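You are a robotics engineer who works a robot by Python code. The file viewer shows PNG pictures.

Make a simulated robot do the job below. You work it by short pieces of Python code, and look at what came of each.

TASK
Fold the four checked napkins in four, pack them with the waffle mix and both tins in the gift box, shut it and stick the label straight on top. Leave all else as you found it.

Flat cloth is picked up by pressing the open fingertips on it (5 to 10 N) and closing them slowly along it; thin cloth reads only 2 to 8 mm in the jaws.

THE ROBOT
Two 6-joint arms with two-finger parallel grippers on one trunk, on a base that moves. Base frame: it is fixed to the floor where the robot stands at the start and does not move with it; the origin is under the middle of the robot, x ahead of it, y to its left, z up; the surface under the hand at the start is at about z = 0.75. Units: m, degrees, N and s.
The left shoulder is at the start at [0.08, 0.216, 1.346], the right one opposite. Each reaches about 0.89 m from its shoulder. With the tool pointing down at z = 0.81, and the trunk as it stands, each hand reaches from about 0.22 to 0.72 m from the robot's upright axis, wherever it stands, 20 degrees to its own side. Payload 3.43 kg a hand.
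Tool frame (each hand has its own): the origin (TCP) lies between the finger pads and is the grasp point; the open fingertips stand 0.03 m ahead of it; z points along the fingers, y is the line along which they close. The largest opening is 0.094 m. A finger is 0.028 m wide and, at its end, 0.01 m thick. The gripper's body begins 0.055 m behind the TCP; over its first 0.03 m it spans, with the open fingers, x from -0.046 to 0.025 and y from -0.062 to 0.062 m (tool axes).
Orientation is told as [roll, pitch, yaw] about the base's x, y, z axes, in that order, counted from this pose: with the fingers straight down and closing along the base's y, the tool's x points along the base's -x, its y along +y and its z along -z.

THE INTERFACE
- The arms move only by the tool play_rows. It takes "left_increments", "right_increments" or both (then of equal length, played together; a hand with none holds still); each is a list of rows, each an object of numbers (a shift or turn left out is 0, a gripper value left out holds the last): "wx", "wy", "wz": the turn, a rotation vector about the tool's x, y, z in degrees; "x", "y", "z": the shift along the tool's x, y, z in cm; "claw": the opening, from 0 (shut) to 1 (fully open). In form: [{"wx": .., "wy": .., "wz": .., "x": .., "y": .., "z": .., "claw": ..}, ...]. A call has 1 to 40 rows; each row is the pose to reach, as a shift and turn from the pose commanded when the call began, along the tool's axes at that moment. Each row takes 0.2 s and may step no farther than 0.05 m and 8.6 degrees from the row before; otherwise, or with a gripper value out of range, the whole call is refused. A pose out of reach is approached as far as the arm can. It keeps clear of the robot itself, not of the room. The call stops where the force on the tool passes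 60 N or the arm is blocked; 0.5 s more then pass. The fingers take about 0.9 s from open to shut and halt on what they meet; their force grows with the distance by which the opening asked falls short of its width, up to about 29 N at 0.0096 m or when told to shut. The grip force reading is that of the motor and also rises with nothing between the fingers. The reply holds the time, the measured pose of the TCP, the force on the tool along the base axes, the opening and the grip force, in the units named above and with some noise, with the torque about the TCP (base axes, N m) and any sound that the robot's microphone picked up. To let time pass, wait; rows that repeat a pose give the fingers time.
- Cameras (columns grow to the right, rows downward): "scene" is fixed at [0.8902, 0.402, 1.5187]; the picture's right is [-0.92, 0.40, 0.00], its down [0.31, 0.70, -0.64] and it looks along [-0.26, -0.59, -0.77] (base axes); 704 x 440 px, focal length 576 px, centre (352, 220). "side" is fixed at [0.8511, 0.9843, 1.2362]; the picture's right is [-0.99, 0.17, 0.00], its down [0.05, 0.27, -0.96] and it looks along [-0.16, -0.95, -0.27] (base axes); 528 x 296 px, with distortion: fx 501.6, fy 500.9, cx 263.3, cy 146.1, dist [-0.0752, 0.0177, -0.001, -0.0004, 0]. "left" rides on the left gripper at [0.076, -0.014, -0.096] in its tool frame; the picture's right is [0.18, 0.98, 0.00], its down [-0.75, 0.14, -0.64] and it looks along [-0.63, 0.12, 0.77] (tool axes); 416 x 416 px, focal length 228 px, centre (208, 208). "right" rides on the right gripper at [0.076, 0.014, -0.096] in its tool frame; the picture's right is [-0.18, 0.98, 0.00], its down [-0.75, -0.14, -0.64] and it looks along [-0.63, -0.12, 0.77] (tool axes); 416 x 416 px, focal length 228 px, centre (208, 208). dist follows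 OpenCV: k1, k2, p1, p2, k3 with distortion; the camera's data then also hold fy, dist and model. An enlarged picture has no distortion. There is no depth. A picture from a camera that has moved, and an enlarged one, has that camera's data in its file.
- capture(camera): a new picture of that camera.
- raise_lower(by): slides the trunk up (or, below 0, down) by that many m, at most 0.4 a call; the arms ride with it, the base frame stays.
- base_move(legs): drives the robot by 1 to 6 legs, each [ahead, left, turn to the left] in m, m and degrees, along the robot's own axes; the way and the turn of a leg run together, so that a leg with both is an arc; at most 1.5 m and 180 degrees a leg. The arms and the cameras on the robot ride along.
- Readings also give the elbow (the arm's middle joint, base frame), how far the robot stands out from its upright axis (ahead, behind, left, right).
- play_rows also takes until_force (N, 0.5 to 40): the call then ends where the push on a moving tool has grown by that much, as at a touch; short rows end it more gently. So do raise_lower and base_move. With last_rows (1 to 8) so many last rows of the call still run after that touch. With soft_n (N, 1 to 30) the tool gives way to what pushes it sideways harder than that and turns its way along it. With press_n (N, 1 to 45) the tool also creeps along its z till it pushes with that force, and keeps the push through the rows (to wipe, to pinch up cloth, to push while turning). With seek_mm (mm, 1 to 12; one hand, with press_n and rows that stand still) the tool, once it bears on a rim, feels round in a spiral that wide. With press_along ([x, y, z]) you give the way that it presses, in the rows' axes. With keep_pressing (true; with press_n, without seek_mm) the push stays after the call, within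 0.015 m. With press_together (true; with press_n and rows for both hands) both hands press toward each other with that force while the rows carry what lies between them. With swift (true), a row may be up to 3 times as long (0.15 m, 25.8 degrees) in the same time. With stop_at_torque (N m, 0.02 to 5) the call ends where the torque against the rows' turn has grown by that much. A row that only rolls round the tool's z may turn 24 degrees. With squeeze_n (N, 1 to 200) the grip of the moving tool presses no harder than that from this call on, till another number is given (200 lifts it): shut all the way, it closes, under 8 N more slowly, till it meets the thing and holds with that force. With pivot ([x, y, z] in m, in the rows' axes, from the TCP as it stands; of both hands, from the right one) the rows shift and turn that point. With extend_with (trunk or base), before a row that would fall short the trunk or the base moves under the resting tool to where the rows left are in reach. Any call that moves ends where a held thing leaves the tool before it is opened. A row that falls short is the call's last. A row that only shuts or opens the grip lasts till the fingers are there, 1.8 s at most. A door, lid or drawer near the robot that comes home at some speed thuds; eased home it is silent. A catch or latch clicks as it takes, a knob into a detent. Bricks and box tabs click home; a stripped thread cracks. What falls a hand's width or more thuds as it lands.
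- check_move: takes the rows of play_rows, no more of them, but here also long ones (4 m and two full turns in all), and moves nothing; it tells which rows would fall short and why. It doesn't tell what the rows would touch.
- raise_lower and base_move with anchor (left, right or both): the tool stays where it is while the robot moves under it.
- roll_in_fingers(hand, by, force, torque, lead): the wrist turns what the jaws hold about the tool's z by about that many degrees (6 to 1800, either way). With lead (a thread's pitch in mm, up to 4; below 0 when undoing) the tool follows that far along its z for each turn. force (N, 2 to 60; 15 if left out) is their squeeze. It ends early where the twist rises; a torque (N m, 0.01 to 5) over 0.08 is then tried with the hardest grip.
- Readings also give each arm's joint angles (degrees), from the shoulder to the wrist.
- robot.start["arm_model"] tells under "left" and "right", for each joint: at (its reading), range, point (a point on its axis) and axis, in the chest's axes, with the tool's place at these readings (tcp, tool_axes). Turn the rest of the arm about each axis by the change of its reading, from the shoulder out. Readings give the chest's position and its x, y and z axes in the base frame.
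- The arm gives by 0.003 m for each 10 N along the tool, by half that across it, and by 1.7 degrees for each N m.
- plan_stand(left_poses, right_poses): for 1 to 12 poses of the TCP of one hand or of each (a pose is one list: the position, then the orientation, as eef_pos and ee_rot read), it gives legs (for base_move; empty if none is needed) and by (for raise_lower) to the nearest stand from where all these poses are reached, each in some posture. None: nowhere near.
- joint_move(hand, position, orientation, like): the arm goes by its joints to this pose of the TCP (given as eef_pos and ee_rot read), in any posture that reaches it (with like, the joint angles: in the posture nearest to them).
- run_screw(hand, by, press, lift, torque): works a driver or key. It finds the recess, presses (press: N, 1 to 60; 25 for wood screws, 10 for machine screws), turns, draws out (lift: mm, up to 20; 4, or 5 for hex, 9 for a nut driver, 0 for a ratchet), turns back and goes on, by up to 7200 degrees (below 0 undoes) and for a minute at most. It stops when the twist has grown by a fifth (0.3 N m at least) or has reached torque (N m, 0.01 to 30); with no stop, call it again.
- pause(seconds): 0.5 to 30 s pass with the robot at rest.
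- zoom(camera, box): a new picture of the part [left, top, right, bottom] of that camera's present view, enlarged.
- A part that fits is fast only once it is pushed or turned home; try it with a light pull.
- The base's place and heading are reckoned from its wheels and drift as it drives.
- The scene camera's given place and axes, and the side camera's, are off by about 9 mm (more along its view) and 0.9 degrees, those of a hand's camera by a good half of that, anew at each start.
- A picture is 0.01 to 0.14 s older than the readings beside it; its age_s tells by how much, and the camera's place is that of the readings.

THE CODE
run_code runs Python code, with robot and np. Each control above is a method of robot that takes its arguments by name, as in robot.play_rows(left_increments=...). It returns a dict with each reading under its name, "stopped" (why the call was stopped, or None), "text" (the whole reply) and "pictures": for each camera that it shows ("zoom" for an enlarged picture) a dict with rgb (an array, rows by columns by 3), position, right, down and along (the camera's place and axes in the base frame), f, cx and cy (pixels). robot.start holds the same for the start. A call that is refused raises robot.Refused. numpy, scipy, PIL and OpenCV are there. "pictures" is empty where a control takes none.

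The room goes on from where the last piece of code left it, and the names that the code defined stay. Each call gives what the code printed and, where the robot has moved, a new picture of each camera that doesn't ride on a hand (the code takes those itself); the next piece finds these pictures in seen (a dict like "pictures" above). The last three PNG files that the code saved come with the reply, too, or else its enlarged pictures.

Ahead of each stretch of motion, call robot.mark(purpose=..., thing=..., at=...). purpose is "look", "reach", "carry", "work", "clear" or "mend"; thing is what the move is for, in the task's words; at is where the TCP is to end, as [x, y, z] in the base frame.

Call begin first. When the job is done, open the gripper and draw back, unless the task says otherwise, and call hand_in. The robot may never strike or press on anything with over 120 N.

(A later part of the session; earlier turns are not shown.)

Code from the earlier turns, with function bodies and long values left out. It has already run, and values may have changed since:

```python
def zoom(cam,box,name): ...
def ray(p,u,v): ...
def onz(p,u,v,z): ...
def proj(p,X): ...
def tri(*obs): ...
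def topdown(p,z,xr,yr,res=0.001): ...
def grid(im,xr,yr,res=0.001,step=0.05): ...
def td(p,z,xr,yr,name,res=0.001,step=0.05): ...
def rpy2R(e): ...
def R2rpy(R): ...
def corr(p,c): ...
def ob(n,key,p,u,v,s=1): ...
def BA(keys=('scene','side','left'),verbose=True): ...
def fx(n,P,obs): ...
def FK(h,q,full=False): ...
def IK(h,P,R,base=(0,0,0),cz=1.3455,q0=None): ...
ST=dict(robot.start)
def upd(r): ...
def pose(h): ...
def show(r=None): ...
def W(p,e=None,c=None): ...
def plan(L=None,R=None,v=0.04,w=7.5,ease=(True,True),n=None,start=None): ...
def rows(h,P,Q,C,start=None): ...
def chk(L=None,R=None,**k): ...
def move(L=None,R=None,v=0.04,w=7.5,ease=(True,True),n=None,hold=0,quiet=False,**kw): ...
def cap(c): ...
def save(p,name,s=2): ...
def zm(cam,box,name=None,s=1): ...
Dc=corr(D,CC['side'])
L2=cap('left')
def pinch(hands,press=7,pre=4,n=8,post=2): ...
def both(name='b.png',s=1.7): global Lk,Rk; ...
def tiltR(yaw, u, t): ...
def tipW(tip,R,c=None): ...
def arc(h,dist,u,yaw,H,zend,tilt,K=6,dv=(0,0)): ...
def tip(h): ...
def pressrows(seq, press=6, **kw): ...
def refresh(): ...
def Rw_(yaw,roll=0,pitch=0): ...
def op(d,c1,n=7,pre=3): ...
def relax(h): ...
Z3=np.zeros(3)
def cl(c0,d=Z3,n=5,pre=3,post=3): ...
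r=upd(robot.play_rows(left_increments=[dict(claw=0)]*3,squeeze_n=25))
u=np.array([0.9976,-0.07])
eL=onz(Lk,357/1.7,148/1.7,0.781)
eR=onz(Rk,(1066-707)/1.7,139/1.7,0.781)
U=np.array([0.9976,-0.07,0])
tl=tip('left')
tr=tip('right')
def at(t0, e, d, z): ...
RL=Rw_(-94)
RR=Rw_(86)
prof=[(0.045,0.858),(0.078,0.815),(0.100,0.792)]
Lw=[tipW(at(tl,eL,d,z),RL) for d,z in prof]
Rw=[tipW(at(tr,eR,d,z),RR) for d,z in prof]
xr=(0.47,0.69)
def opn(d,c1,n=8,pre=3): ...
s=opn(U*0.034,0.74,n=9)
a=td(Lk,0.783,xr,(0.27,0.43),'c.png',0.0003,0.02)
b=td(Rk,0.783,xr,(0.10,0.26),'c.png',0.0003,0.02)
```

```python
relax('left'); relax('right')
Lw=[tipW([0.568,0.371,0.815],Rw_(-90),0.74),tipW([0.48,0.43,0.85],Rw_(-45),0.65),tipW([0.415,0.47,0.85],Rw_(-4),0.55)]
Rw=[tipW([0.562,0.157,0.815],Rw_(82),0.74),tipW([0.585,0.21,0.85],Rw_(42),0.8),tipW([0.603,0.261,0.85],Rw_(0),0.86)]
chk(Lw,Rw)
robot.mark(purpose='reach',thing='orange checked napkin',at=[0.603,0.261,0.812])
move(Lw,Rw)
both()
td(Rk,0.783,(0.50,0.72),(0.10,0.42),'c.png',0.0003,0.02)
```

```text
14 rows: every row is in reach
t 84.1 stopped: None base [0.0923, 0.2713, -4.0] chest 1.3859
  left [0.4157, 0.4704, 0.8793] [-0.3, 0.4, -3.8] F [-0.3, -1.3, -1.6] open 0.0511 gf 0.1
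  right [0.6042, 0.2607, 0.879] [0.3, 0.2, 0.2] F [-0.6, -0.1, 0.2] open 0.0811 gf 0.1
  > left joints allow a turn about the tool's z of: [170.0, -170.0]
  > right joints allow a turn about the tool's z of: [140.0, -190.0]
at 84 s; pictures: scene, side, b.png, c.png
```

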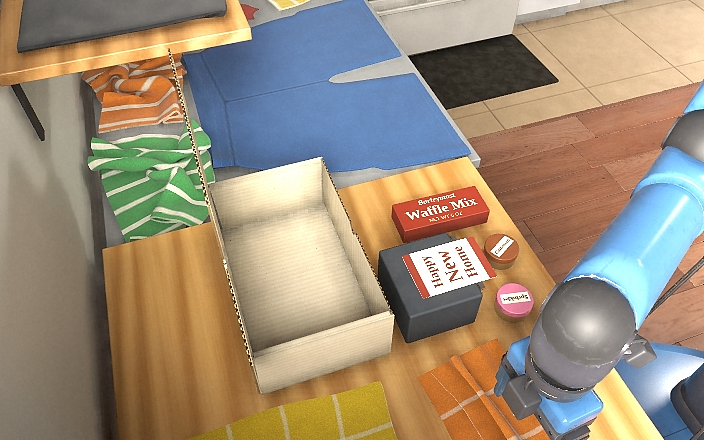

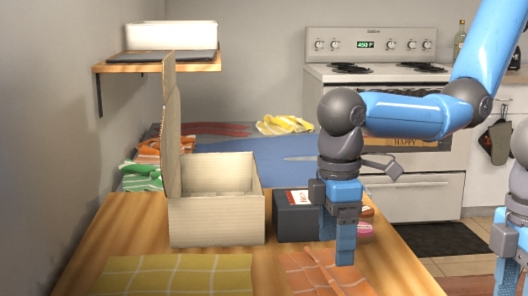

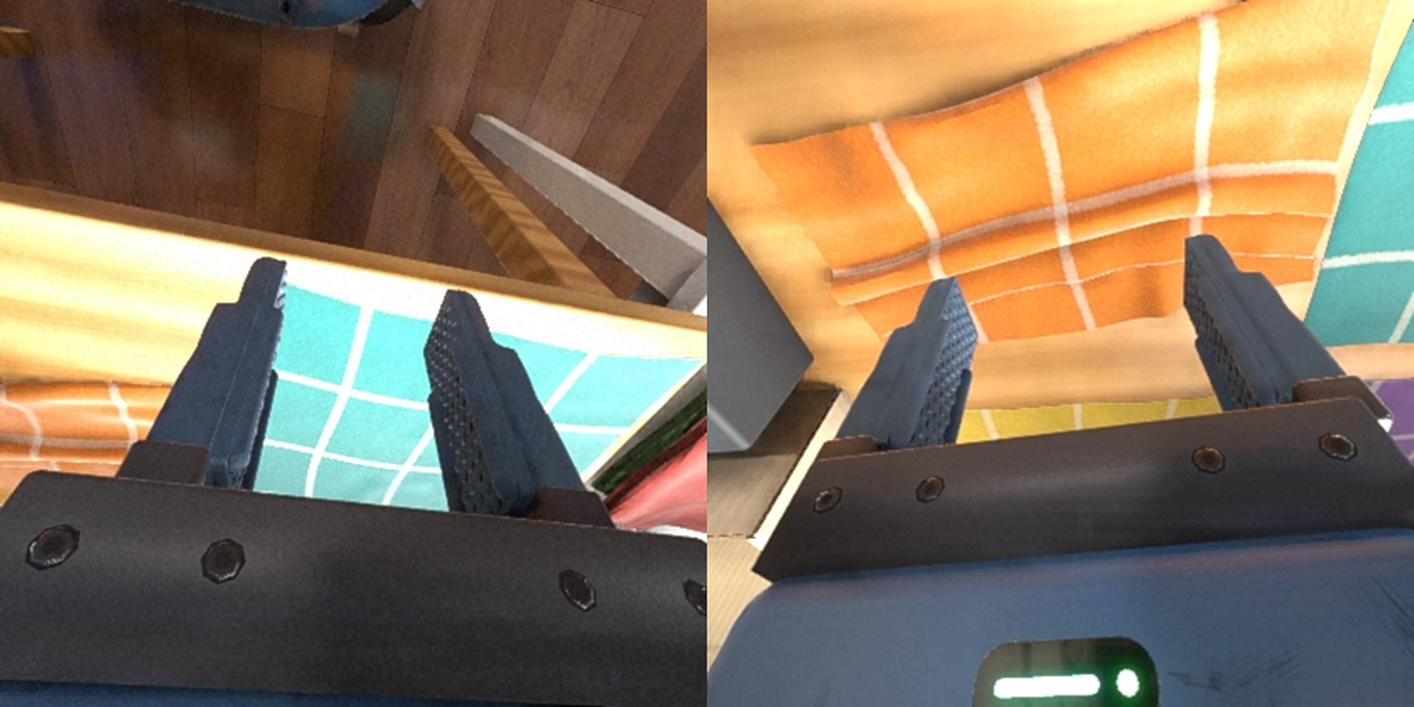

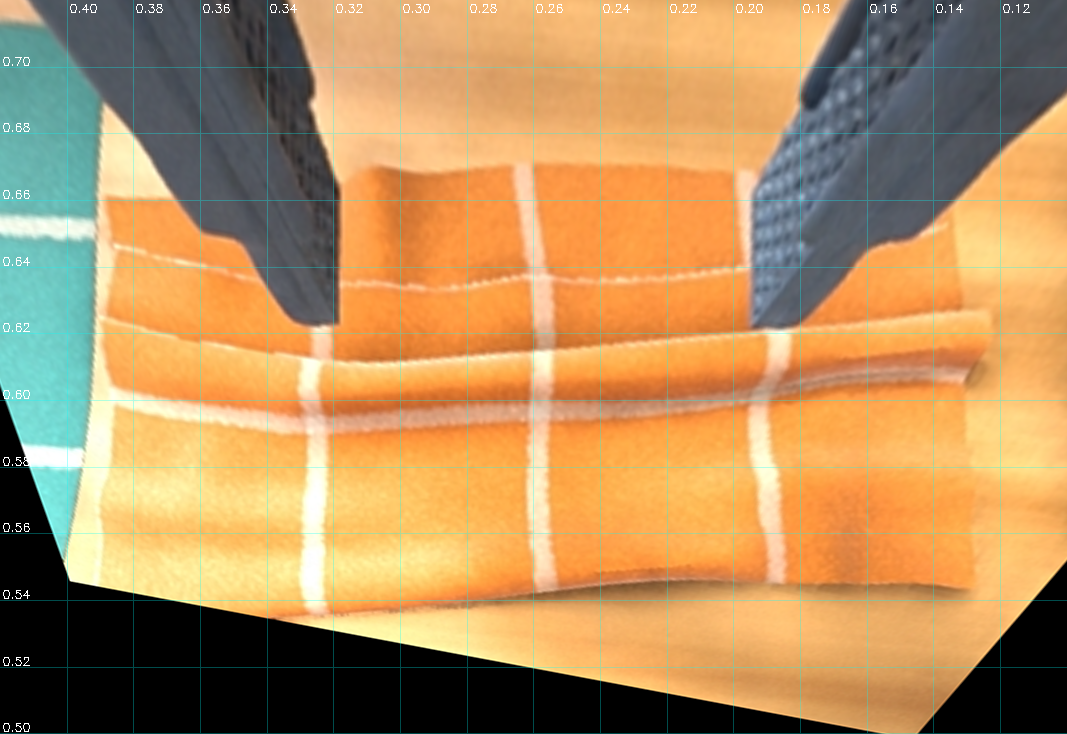

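```python
for n,uv,z in [('legL',(435,130),0),('legR',(25,42),0),('greyleg',(482,120),0),('basefront',(300,27),0.12),('rod',(285,10),0.22),('wheel',(385,15),0.08),('table edge',(690,318),0.77)]: print(n,onz(Lk,uv[0]/1.7,uv[1]/1.7,z))
c0=0.86
move(None,[tipW([0.606,0.260,0.787],Rw_(2))],v=0.025,quiet=True)
robot.mark(purpose='work',thing='orange checked napkin',at=[0.606,0.26,0.812])
pressrows({'right':cl(c0,n=6,pre=4)},press=10,squeeze_n=27)
zr=zm('right',[90,40,340,290],'b.png',2)
zm('scene',[400,300,620,440],'a.png',1.5)
```

```text
legL [0.4776 0.6464 0.    ]
legR [ 0.426  -0.1806  0.    ]
greyleg [0.4472 0.7414 0.    ]
basefront [0.341  0.3634 0.12  ]
rod [0.3253 0.353  0.22  ]
wheel [0.3079 0.5029 0.08  ]
table edge [0.4476 0.6694 0.77  ]
t 95.2 stopped: None base [0.0923, 0.2713, -4.0] chest 1.3859
  left [0.4152, 0.4705, 0.8795] [-0.3, 0.4, -3.9] F [-0.6, -1.4, -1.5] open 0.0511 gf 0.1
  right [0.6064, 0.2615, 0.8117] [0.0, -0.4, 1.7] F [0.1, 0.7, 11.4] open 0.0065 gf 7.7
  > right joints allow a turn about the tool's z of: [150.0, -190.0]
at 95 s; pictures: scene, side, b.png, a.png
```

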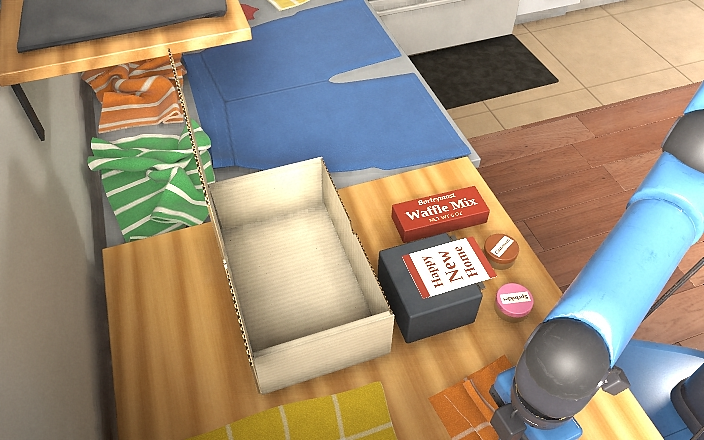

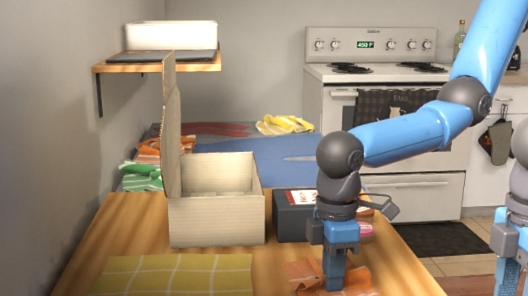

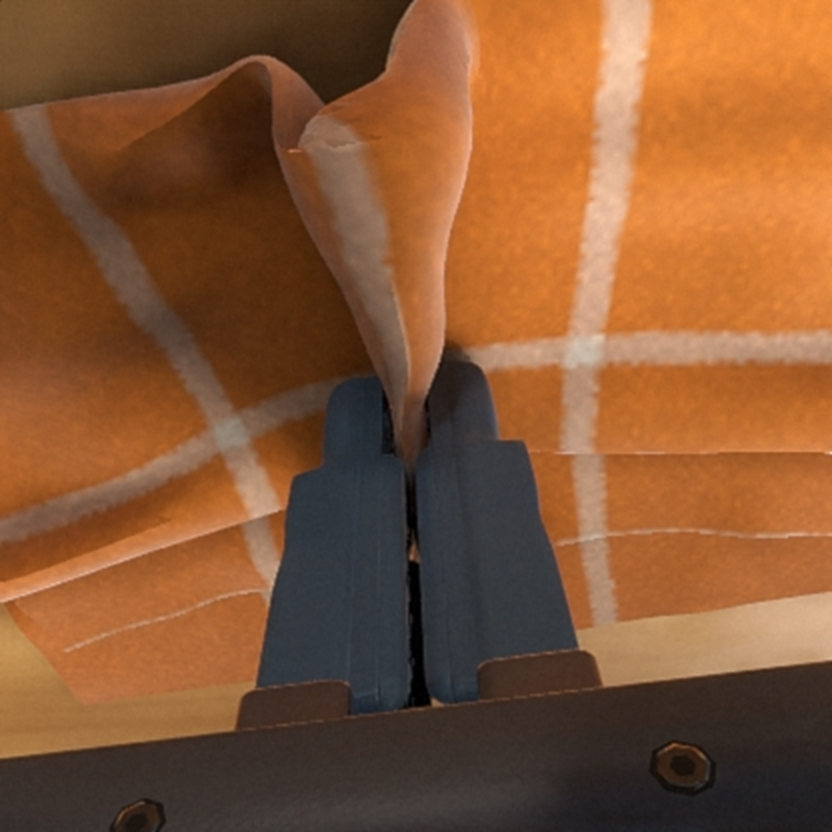

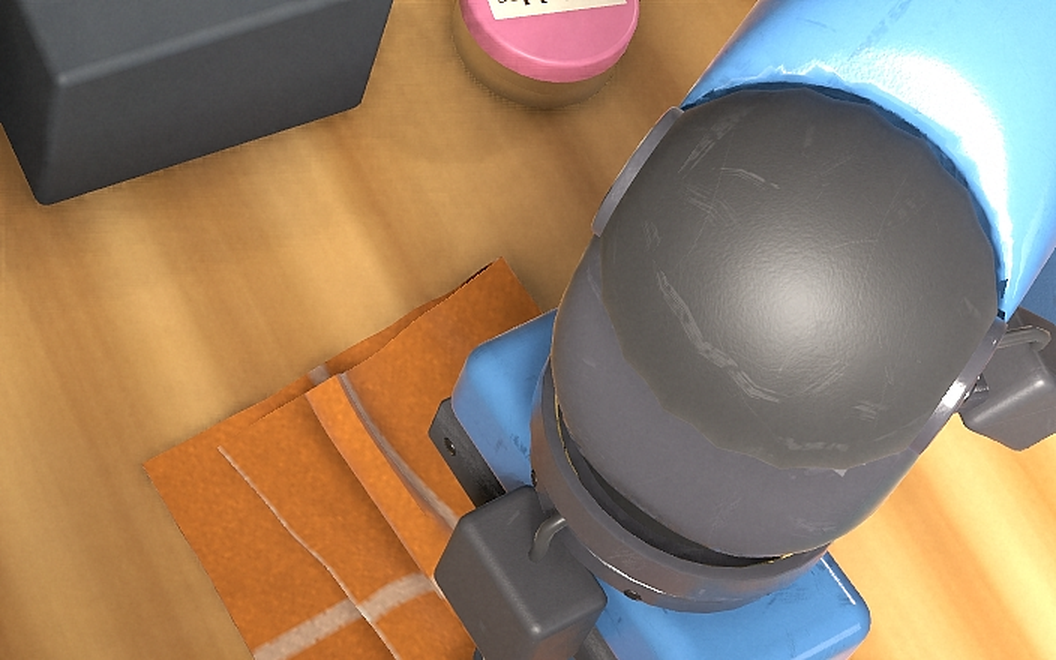

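```python
SQ=[25]
def firm(hands):
    need=[h for h in hands if ST[h+'_gripper_force']<15]
    if need:
        SQ[0]=24 if SQ[0]!=24 else 25
        r=upd(robot.play_rows(squeeze_n=SQ[0],**{h+'_increments':[dict(claw=0)]*2 for h in need}))
        print('firm',[(h,ST[h+'_opening'],ST[h+'_gripper_force']) for h in hands])
firm(['right']);relax('right')
Rw=[tipW([0.606,0.261,0.83],Rw_(1)),tipW([0.64,0.245,0.895],Rw_(-2))]
chk(None,Rw,v=0.025)
robot.mark(purpose='work',thing='orange checked napkin',at=list(Rw[-1][0]))
move(None,Rw,v=0.025)
Rk=cap('right');save(Rk,'b.png',2);zm('scene',[380,290,600,440],'a.png',1.5);zm('side',[240,180,400,296],'c.png',2.5)
```

```text
firm [('right', 0.006, 26.5)]
7 rows: every row is in reach
t 97.8 stopped: None base [0.0923, 0.2713, -4.0] chest 1.3859
  left [0.4159, 0.4704, 0.8792] [-0.3, 0.4, -3.9] F [-1.6, 0.2, -1.6] open 0.0511 gf 0.1
  right [0.6389, 0.2437, 0.9232] [0.0, 0.0, -1.6] F [0.5, 0.1, 0.6] open 0.006 gf 26.5
  > right joints allow a turn about the tool's z of: [140.0, -190.0]
at 99 s; pictures: scene, side, b.png, a.png, c.png
```

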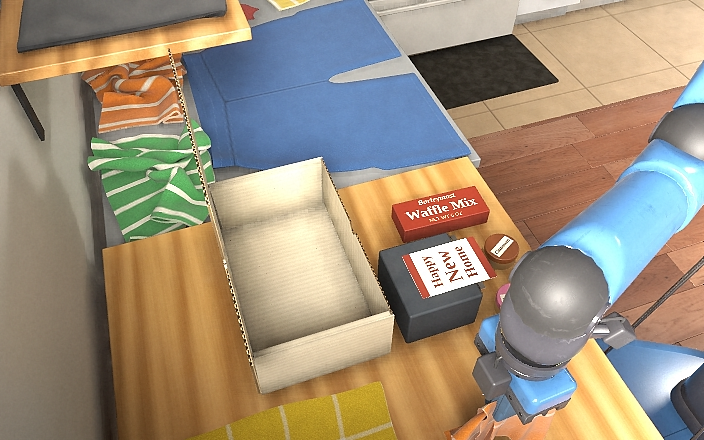

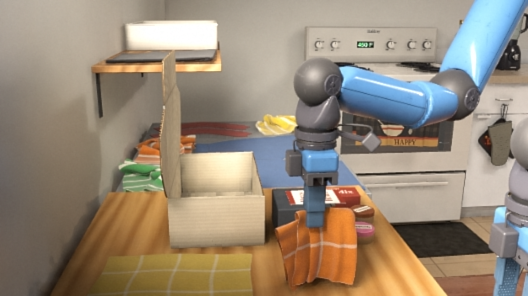

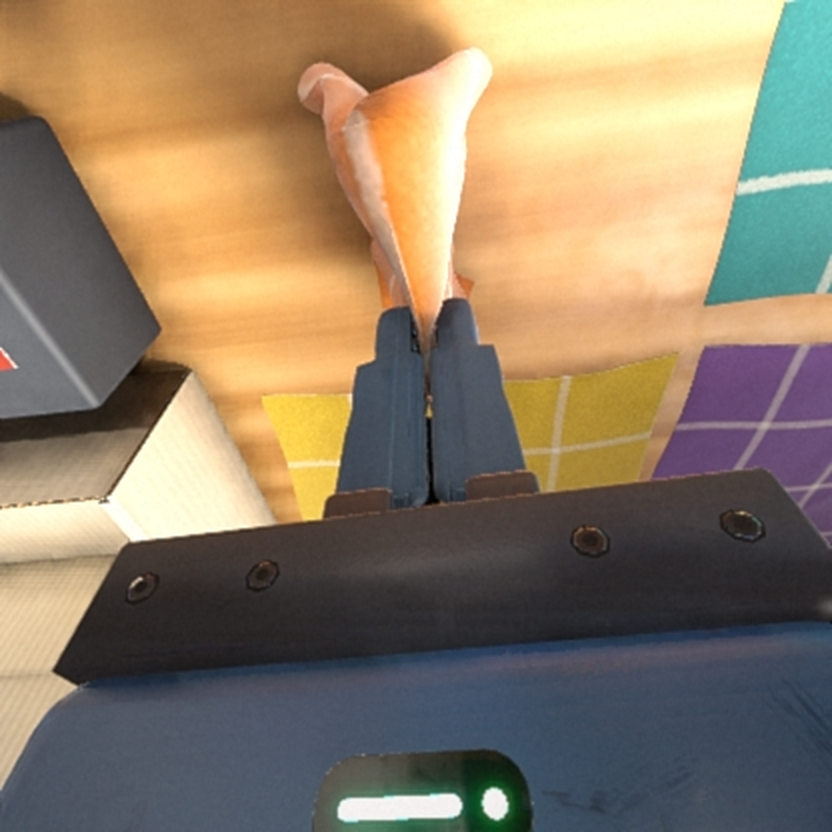

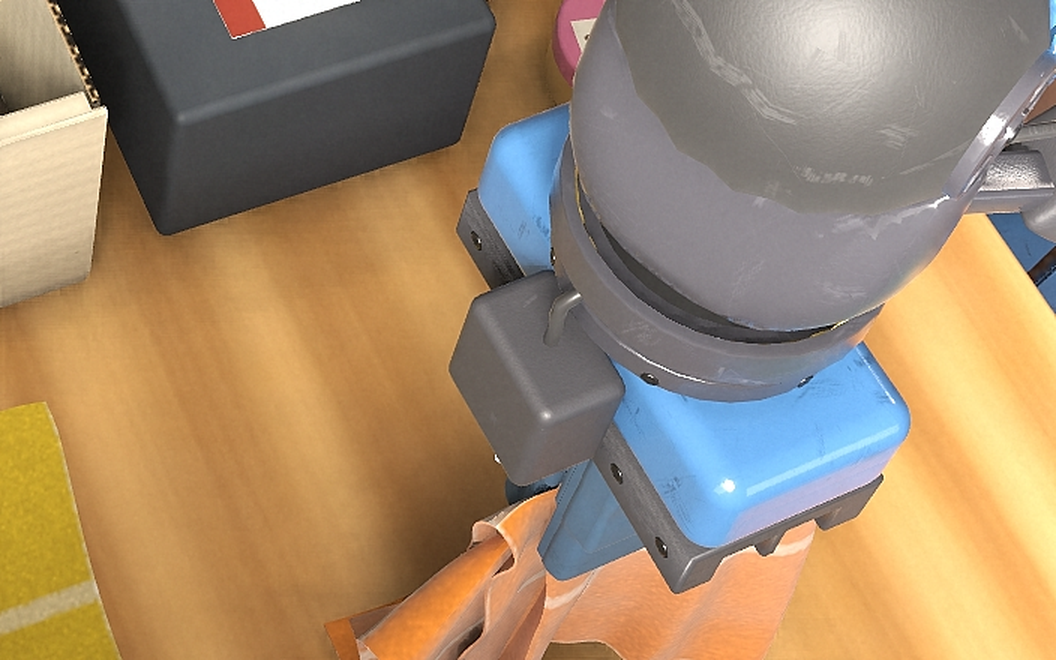

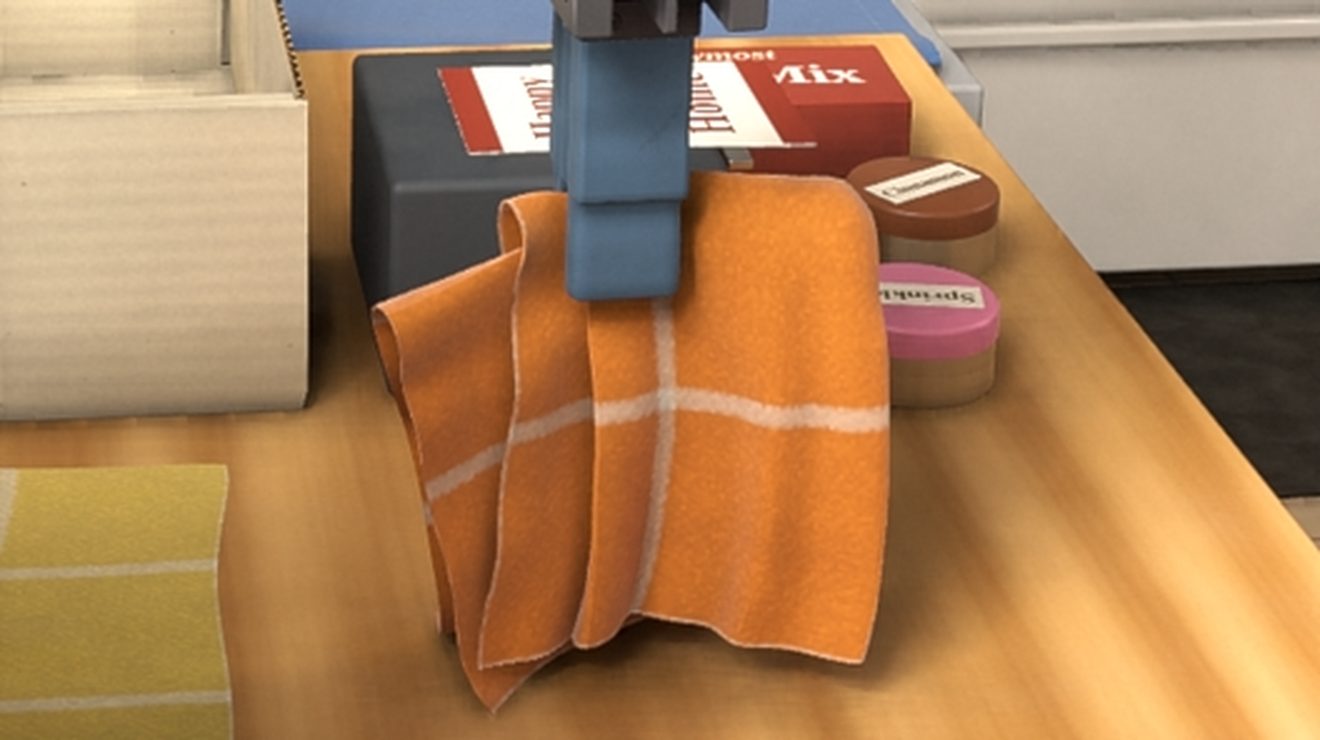

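```python
BO=np.array([0.6926,0.0813-0.0015,0]);XB=np.array([0.9974,-0.0724,0]);YB=np.array([0.0724,0.9974,0]);BY=-4.15
def bx(a,b,z): return BO+XB*a+YB*b+np.array([0,0,z])
tests=[('right','over',bx(0.09,0.0,1.0),Rw_(BY,0,-15)),('right','start',bx(0.103,-0.03,0.91),Rw_(BY,0,0)),('right','in',bx(0.103,-0.135,0.80),Rw_(BY,20,0)),
 ('right','yel',[0.858,0.125,0.781],Rw_(85)),('left','yel',[0.88,0.35,0.781],Rw_(-95)),
 ('right','yelup',[0.80,0.15,0.90],Rw_(85)),('left','yelup',[0.82,0.37,0.90],Rw_(-95)),
 ('right','teal',[0.58,0.425,0.781],Rw_(85)),('left','teal',[0.60,0.65,0.781],Rw_(-95)),
 ('right','tealup',[0.68,0.35,0.90],Rw_(85)),('left','tealup',[0.70,0.575,0.90],Rw_(-95)),
 ('right','pur',[0.882,0.405,0.781],Rw_(85)),('left','pur',[0.90,0.63,0.781],Rw_(-95))]
print(Rw_(BY,20,0)[:,2])
for base in [(0.22,0.25,-4),(0.25,0.28,0),(0.27,0.30,6)]:
  for cz in (1.34,1.386):
    print(base,cz,[(n,h[0],IK(h,np.array(t)-0.03*R[:,2],R,base,cz)[1]) for h,n,t,R in tests])
# rods
print(tri((L2,206/1.7,257/1.7),(Lk,285/1.7,10/1.7)))
```

```text
[ 0.0248  0.3411 -0.9397]
(0.22, 0.25, -4) 1.34 [('over', 'r', 17.0), ('start', 'r', 2.9), ('in', 'r', 0.0), ('yel', 'r', 0.0), ('yel', 'l', 0.0), ('yelup', 'r', 0.0), ('yelup', 'l', 0.0), ('teal', 'r', 0.0), ('teal', 'l', 0.0), ('tealup', 'r', 0.0), ('tealup', 'l', 25.5), ('pur', 'r', 70.0), ('pur', 'l', 4.9)]
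(0.22, 0.25, -4) 1.386 [('over', 'r', 0.0), ('start', 'r', 0.0), ('in', 'r', 0.0), ('yel', 'r', 4.0), ('yel', 'l', 0.5), ('yelup', 'r', 0.0), ('yelup', 'l', 0.0), ('teal', 'r', 0.0), ('teal', 'l', 0.0), ('tealup', 'r', 0.0), ('tealup', 'l', 0.0), ('pur', 'r', 87.3), ('pur', 'l', 22.4)]
(0.25, 0.28, 0) 1.34 [('over', 'r', 27.8), ('start', 'r', 18.1), ('in', 'r', 0.0), ('yel', 'r', 0.0), ('yel', 'l', 0.0), ('yelup', 'r', 8.2), ('yelup', 'l', 0.0), ('teal', 'r', 0.0), ('teal', 'l', 0.0), ('tealup', 'r', 15.6), ('tealup', 'l', 28.5), ('pur', 'r', 30.9), ('pur', 'l', 0.0)]
(0.25, 0.28, 0) 1.386 [('over', 'r', 3.9), ('start', 'r', 0.0), ('in', 'r', 0.0), ('yel', 'r', 0.0), ('yel', 'l', 0.0), ('yelup', 'r', 0.0), ('yelup', 'l', 0.0), ('teal', 'r', 0.0), ('teal', 'l', 0.0), ('tealup', 'r', 0.0), ('tealup', 'l', 2.7), ('pur', 'r', 48.2), ('pur', 'l', 6.9)]
(0.27, 0.3, 6) 1.34 [('over', 'r', 34.4), ('start', 'r', 27.3), ('in', 'r', 0.0), ('yel', 'r', 0.0), ('yel', 'l', 0.0), ('yelup', 'r', 20.2), ('yelup', 'l', 0.0), ('teal', 'r', 0.0), ('teal', 'l', 0.0), ('tealup', 'r', 25.6), ('tealup', 'l', 28.7), ('pur', 'r', 0.0), ('pur', 'l', 0.0)]
(0.27, 0.3, 6) 1.386 [('over', 'r', 10.4), ('start', 'r', 1.0), ('in', 'r', 0.0), ('yel', 'r', 0.0), ('yel', 'l', 2.9), ('yelup', 'r', 0.0), ('yelup', 'l', 0.0), ('teal', 'r', 0.0), ('teal', 'l', 0.0), ('tealup', 'r', 0.0), ('tealup', 'l', 2.9), ('pur', 'r', 14.4), ('pur', 'l', 5.2)]
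(array([0.3786, 0.3977, 0.7826]), [0.0531, 0.0531])
at 99 s; pictures: none, as the robot has not moved
```

```python
def ony(p,u,v,y):
    o,d=ray(p,u,v);return o+d*(y-o[1])/d[1]
for pts in [[(1345,888),(1480,480)],[(1370,888),(1530,480)],[(1475,888),(1560,500)]]:
    for y in (-0.1,0.1):
        A,B=[ony(Dc,a/3,b/3,y) for a,b in pts]
        f=lambda z:(A+(B-A)*(z-A[2])/(B[2]-A[2]))[0].round(3)
        print(pts[0],y,'x at z=.22,.70,.78:',f(0.22),f(0.70),f(0.78))
Rw=[tipW([0.652,0.235,0.945],Rw_(-3,0,-10))]
chk(None,Rw)
```

```text
(1345, 888) -0.1 x at z=.22,.70,.78: 0.218 0.117 0.1
(1345, 888) 0.1 x at z=.22,.70,.78: 0.375 0.273 0.256
(1370, 888) -0.1 x at z=.22,.70,.78: 0.209 0.078 0.056
(1370, 888) 0.1 x at z=.22,.70,.78: 0.378 0.247 0.226
(1475, 888) -0.1 x at z=.22,.70,.78: 0.046 0.011 0.005
(1475, 888) 0.1 x at z=.22,.70,.78: 0.208 0.173 0.167
3 rows: every row is in reach
at 102 s; pictures: scene, side
```

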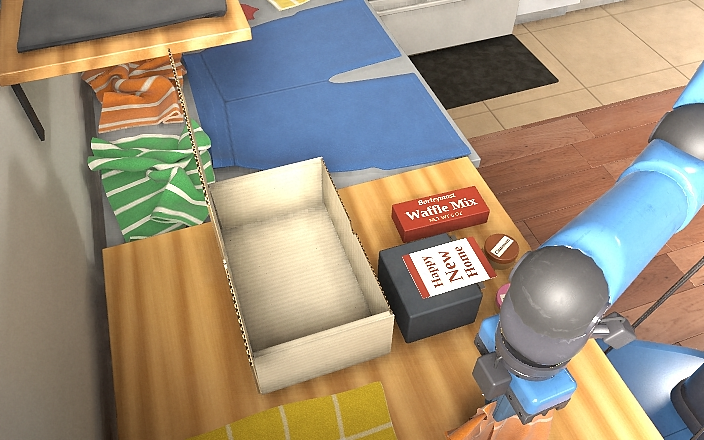

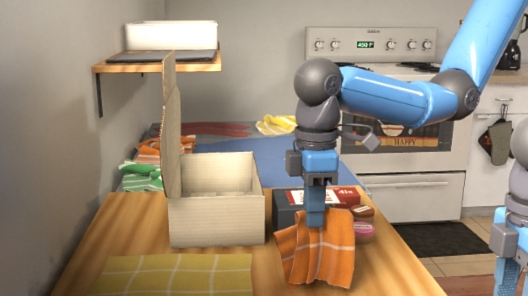

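```python
def drive(x,y,hd):
    x0,y0,h0=ST['robot x, y, heading'];c,s=np.cos(np.radians(h0)),np.sin(np.radians(h0))
    d=np.array([c*(x-x0)+s*(y-y0),-s*(x-x0)+c*(y-y0)]);t=np.radians(hd-h0)
    if abs(t)>1e-3:
        V=np.array([[np.sin(t)/t,-(1-np.cos(t))/t],[(1-np.cos(t))/t,np.sin(t)/t]]);d=np.linalg.solve(V,d)
    r=upd(robot.base_move(legs=[[float(d[0]),float(d[1]),float(hd-h0)]]));show(r);return r
robot.mark(purpose='carry',thing='orange checked napkin',at=list(bx(0.103,-0.135,0.83)))
move(None,Rw,quiet=True)
drive(0.222,0.255,-4)
Rw=[tipW(bx(0.085,0.075,1.003),Rw_(BY,0,-15)),tipW(bx(0.095,-0.02,1.003),Rw_(BY,0,-15)),tipW(bx(0.10,-0.045,0.95),Rw_(BY,2,-7))]
chk(None,Rw)
```

```text
t 105.6 stopped: None base [0.2219, 0.2591, -3.7] chest 1.3859
  left [0.547, 0.4549, 0.879] [-0.3, 0.5, -3.8] F [-2.0, -0.7, 0.5] open 0.0511 gf 0.1
  right [0.7783, 0.2206, 0.9746] [-0.2, -9.7, -3.3] F [0.7, 0.5, 1.0] open 0.0058 gf 25.7
8 rows: every row is in reach
at 106 s; pictures: scene, side
```

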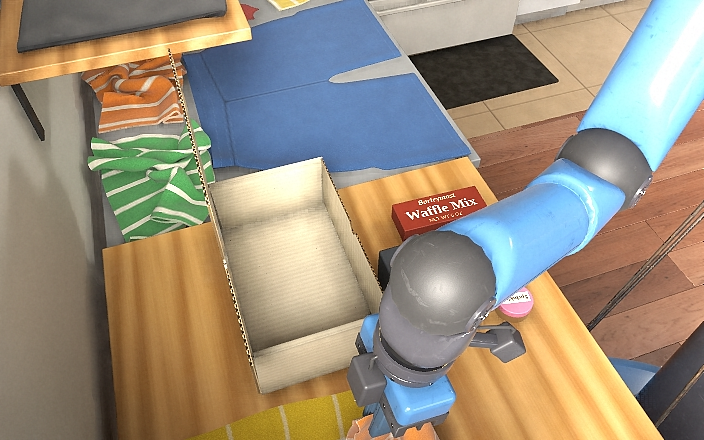

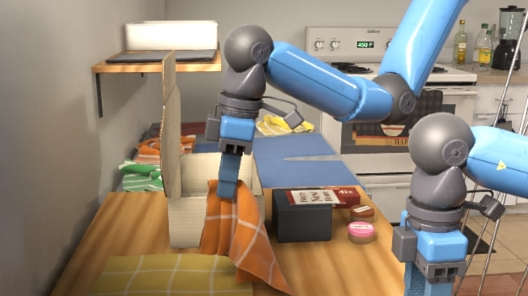

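```python
zm('side',[170,165,330,296],'c.png',2.6);both()
zm('scene',[300,340,500,440],'a.png',1.5)
```

```text
at 106 s; pictures: c.png, b.png, a.png
```

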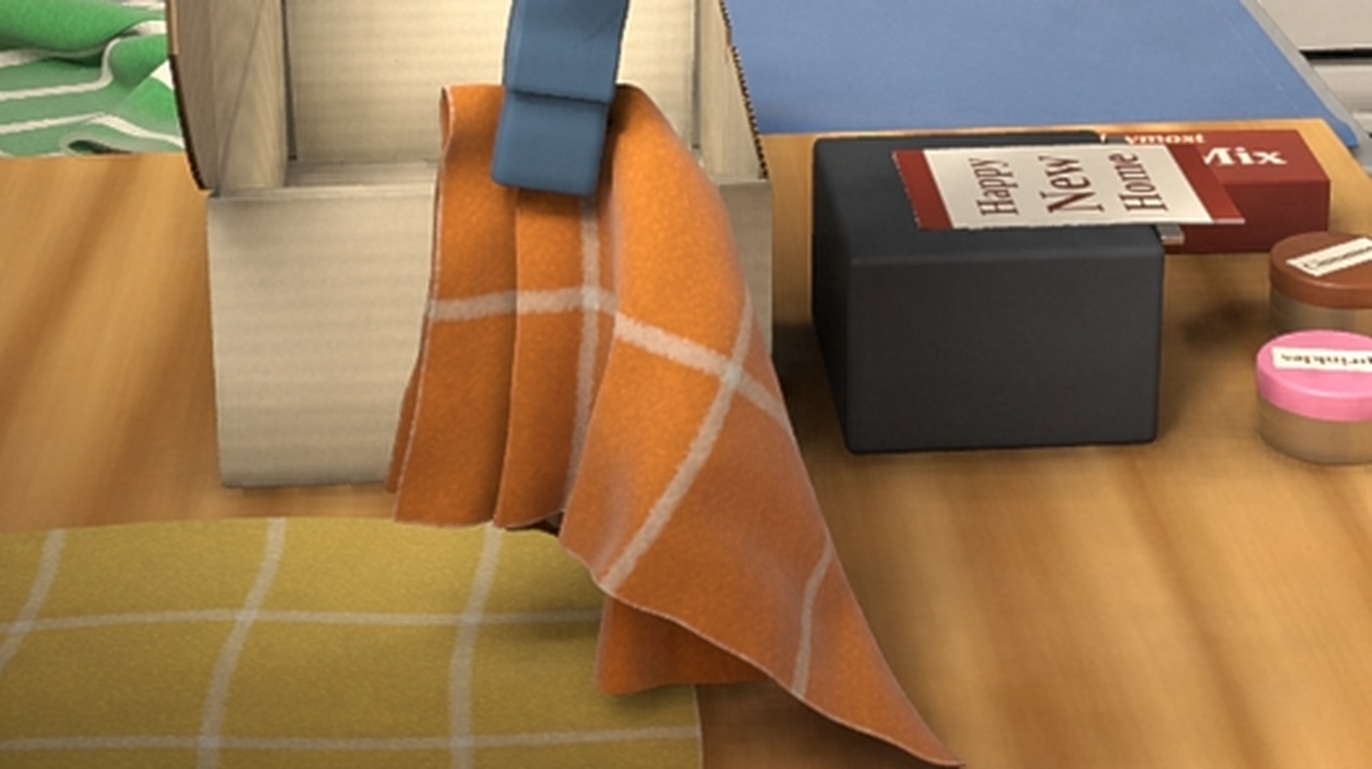

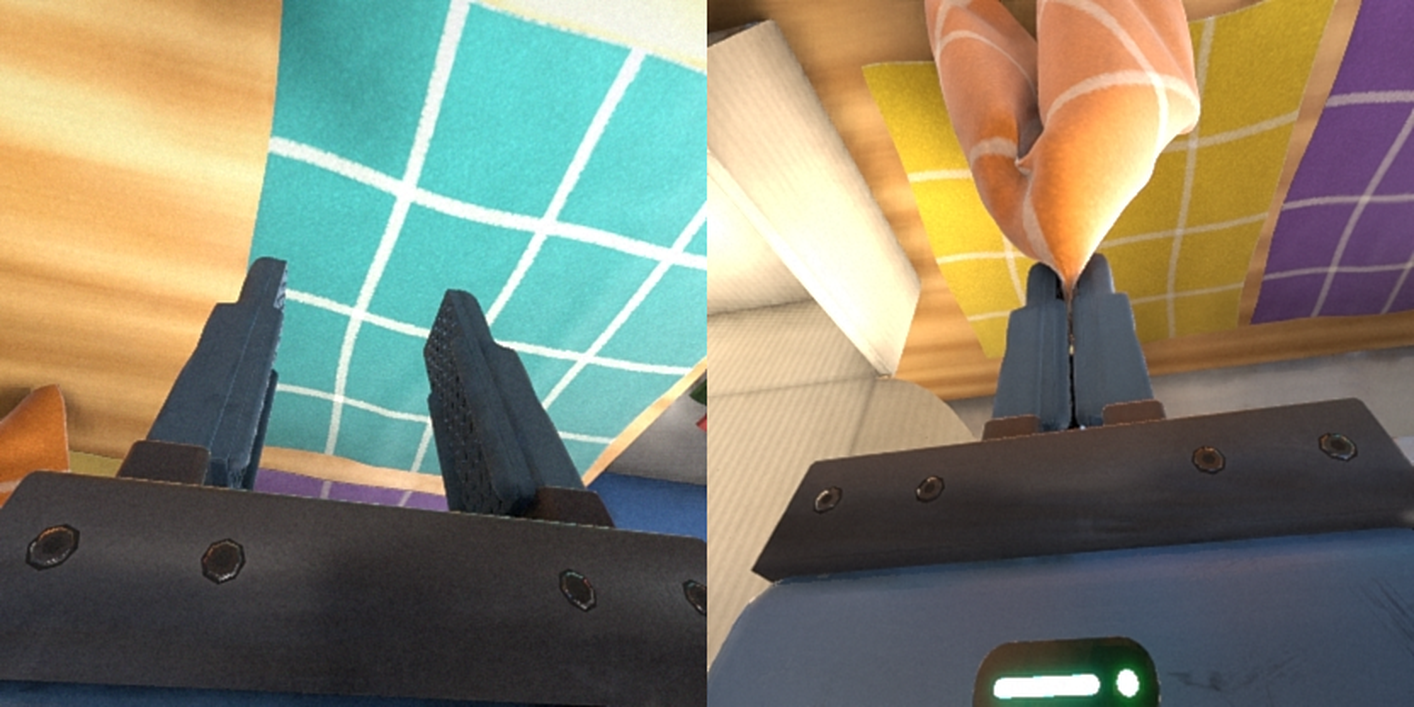

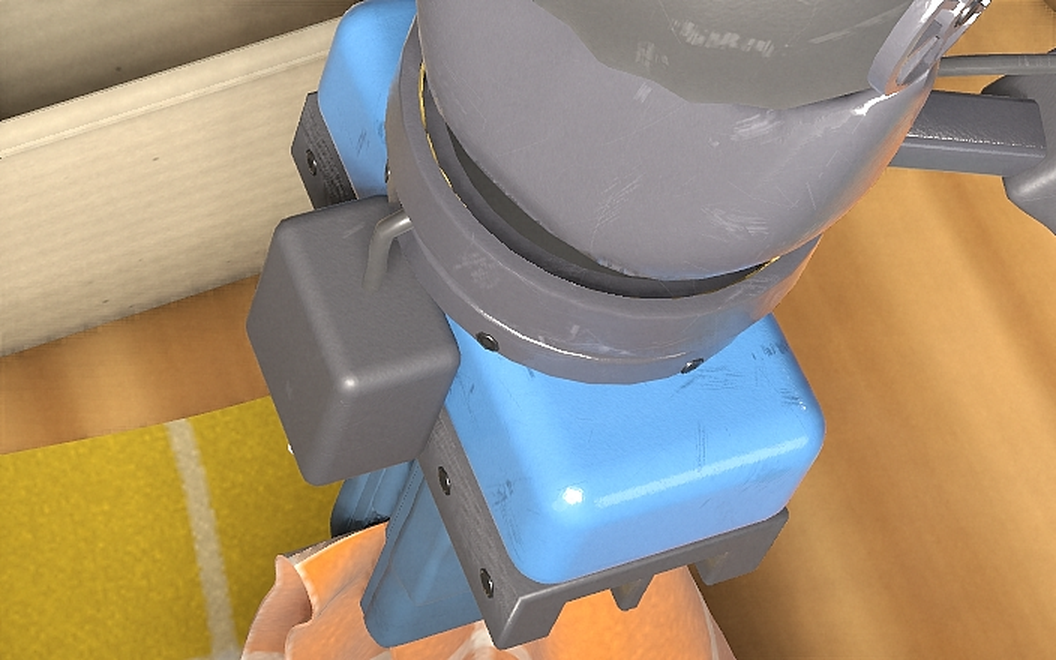

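```python
ZD=zm('side',[190,200,320,296],'c.png',2.6)
print(onz(cap('side'),290,294,0.782))
save(zm('left',[0,180,120,330]),'a.png',2)
save(zm('right',[100,0,320,220]),'b.png',2)
```

```text
[0.6806 0.2668 0.782 ]
at 106 s; pictures: c.png, a.png, b.png
```

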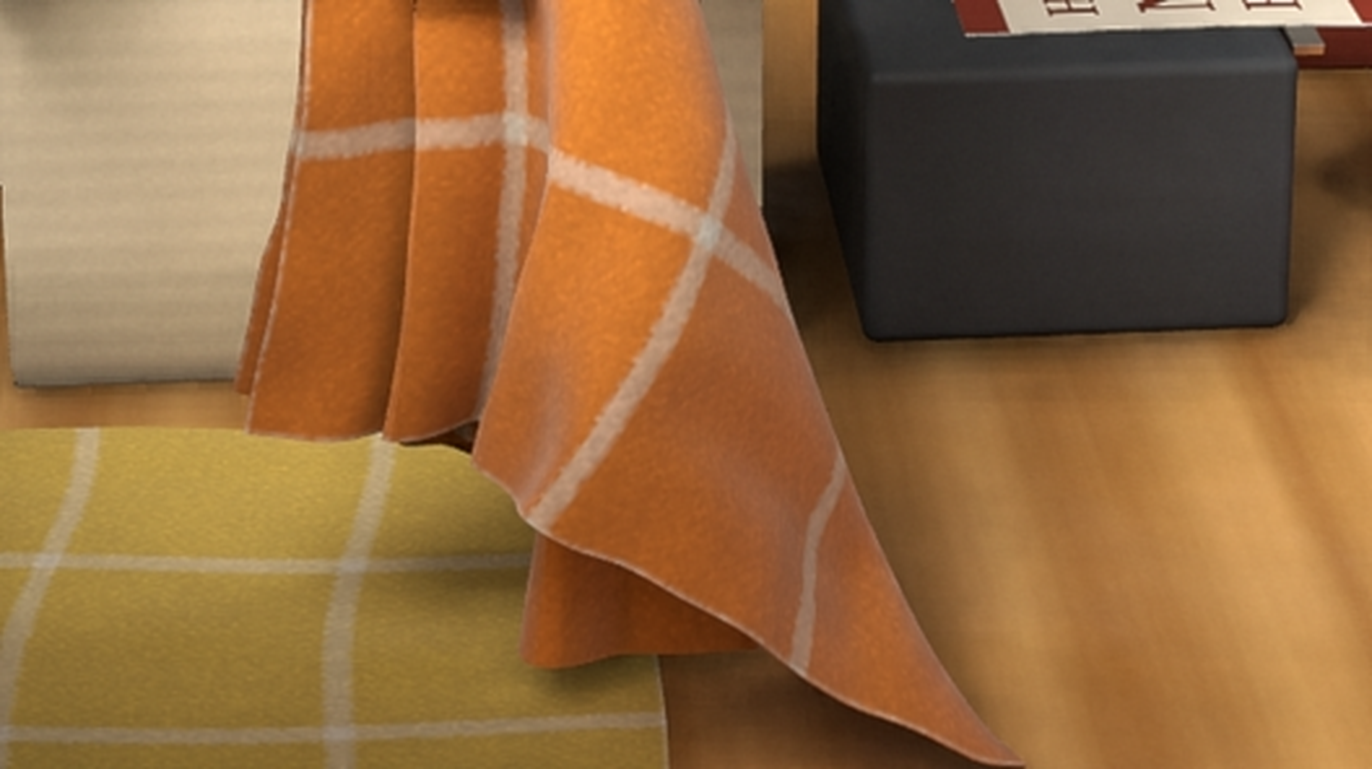

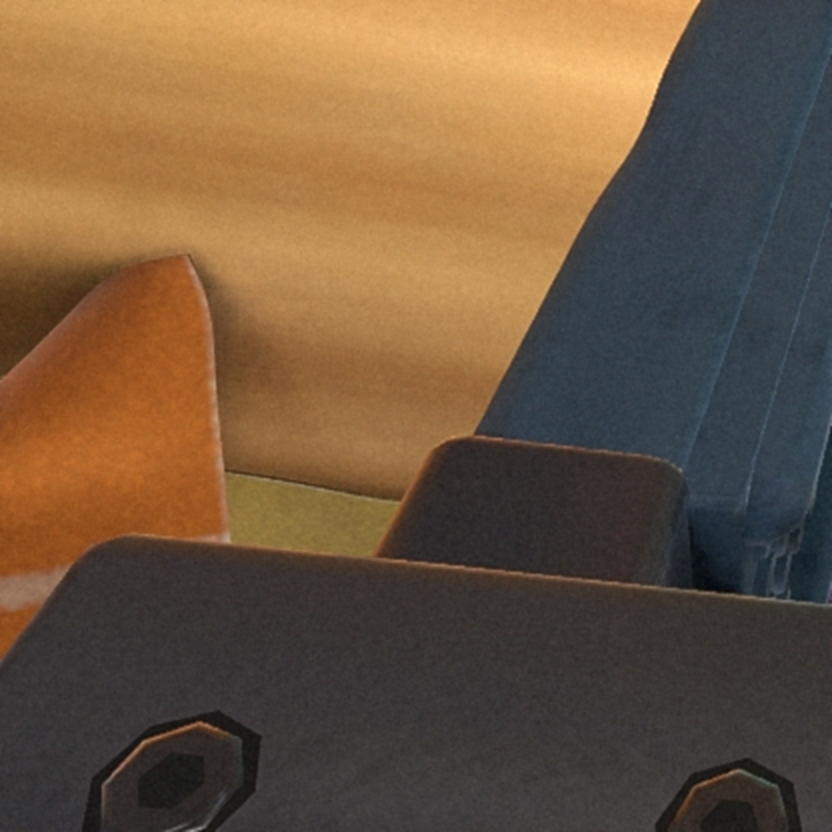

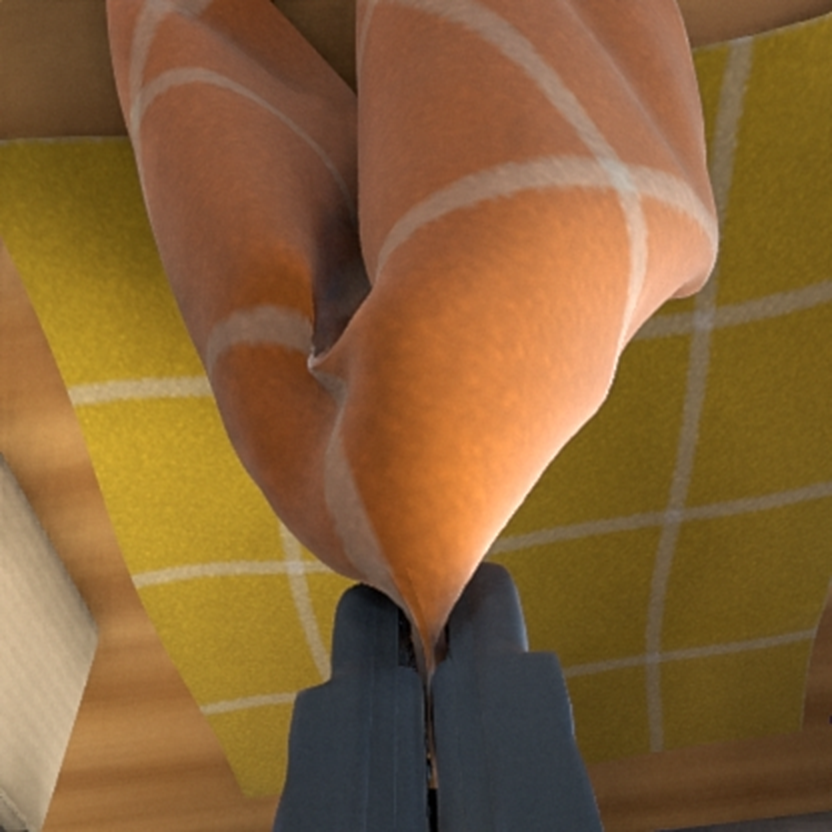

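```python
robot.mark(purpose='mend',thing='orange checked napkin',at=[0.775,0.235,0.87])
move(None,[tipW([0.775,0.235,0.84],Rw_(-4,0,-10))],v=0.02)
both();zm('scene',[330,300,590,440],'a.png',1.5);zm('side',[170,190,350,296],'c.png',2.4)
```

```text
t 108.1 stopped: None base [0.2217, 0.2591, -3.7] chest 1.3859
  left [0.5464, 0.4551, 0.8792] [-0.3, 0.4, -3.8] F [-2.0, -0.9, -0.2] open 0.0511 gf 0.0
  right [0.7692, 0.2357, 0.8695] [0.0, -10.3, -4.0] F [0.2, 0.4, 0.7] open 0.0058 gf 26.6
  > right joints allow a turn about the tool's z of: [140.0, -200.0]
at 109 s; pictures: scene, side, b.png, a.png, c.png
```

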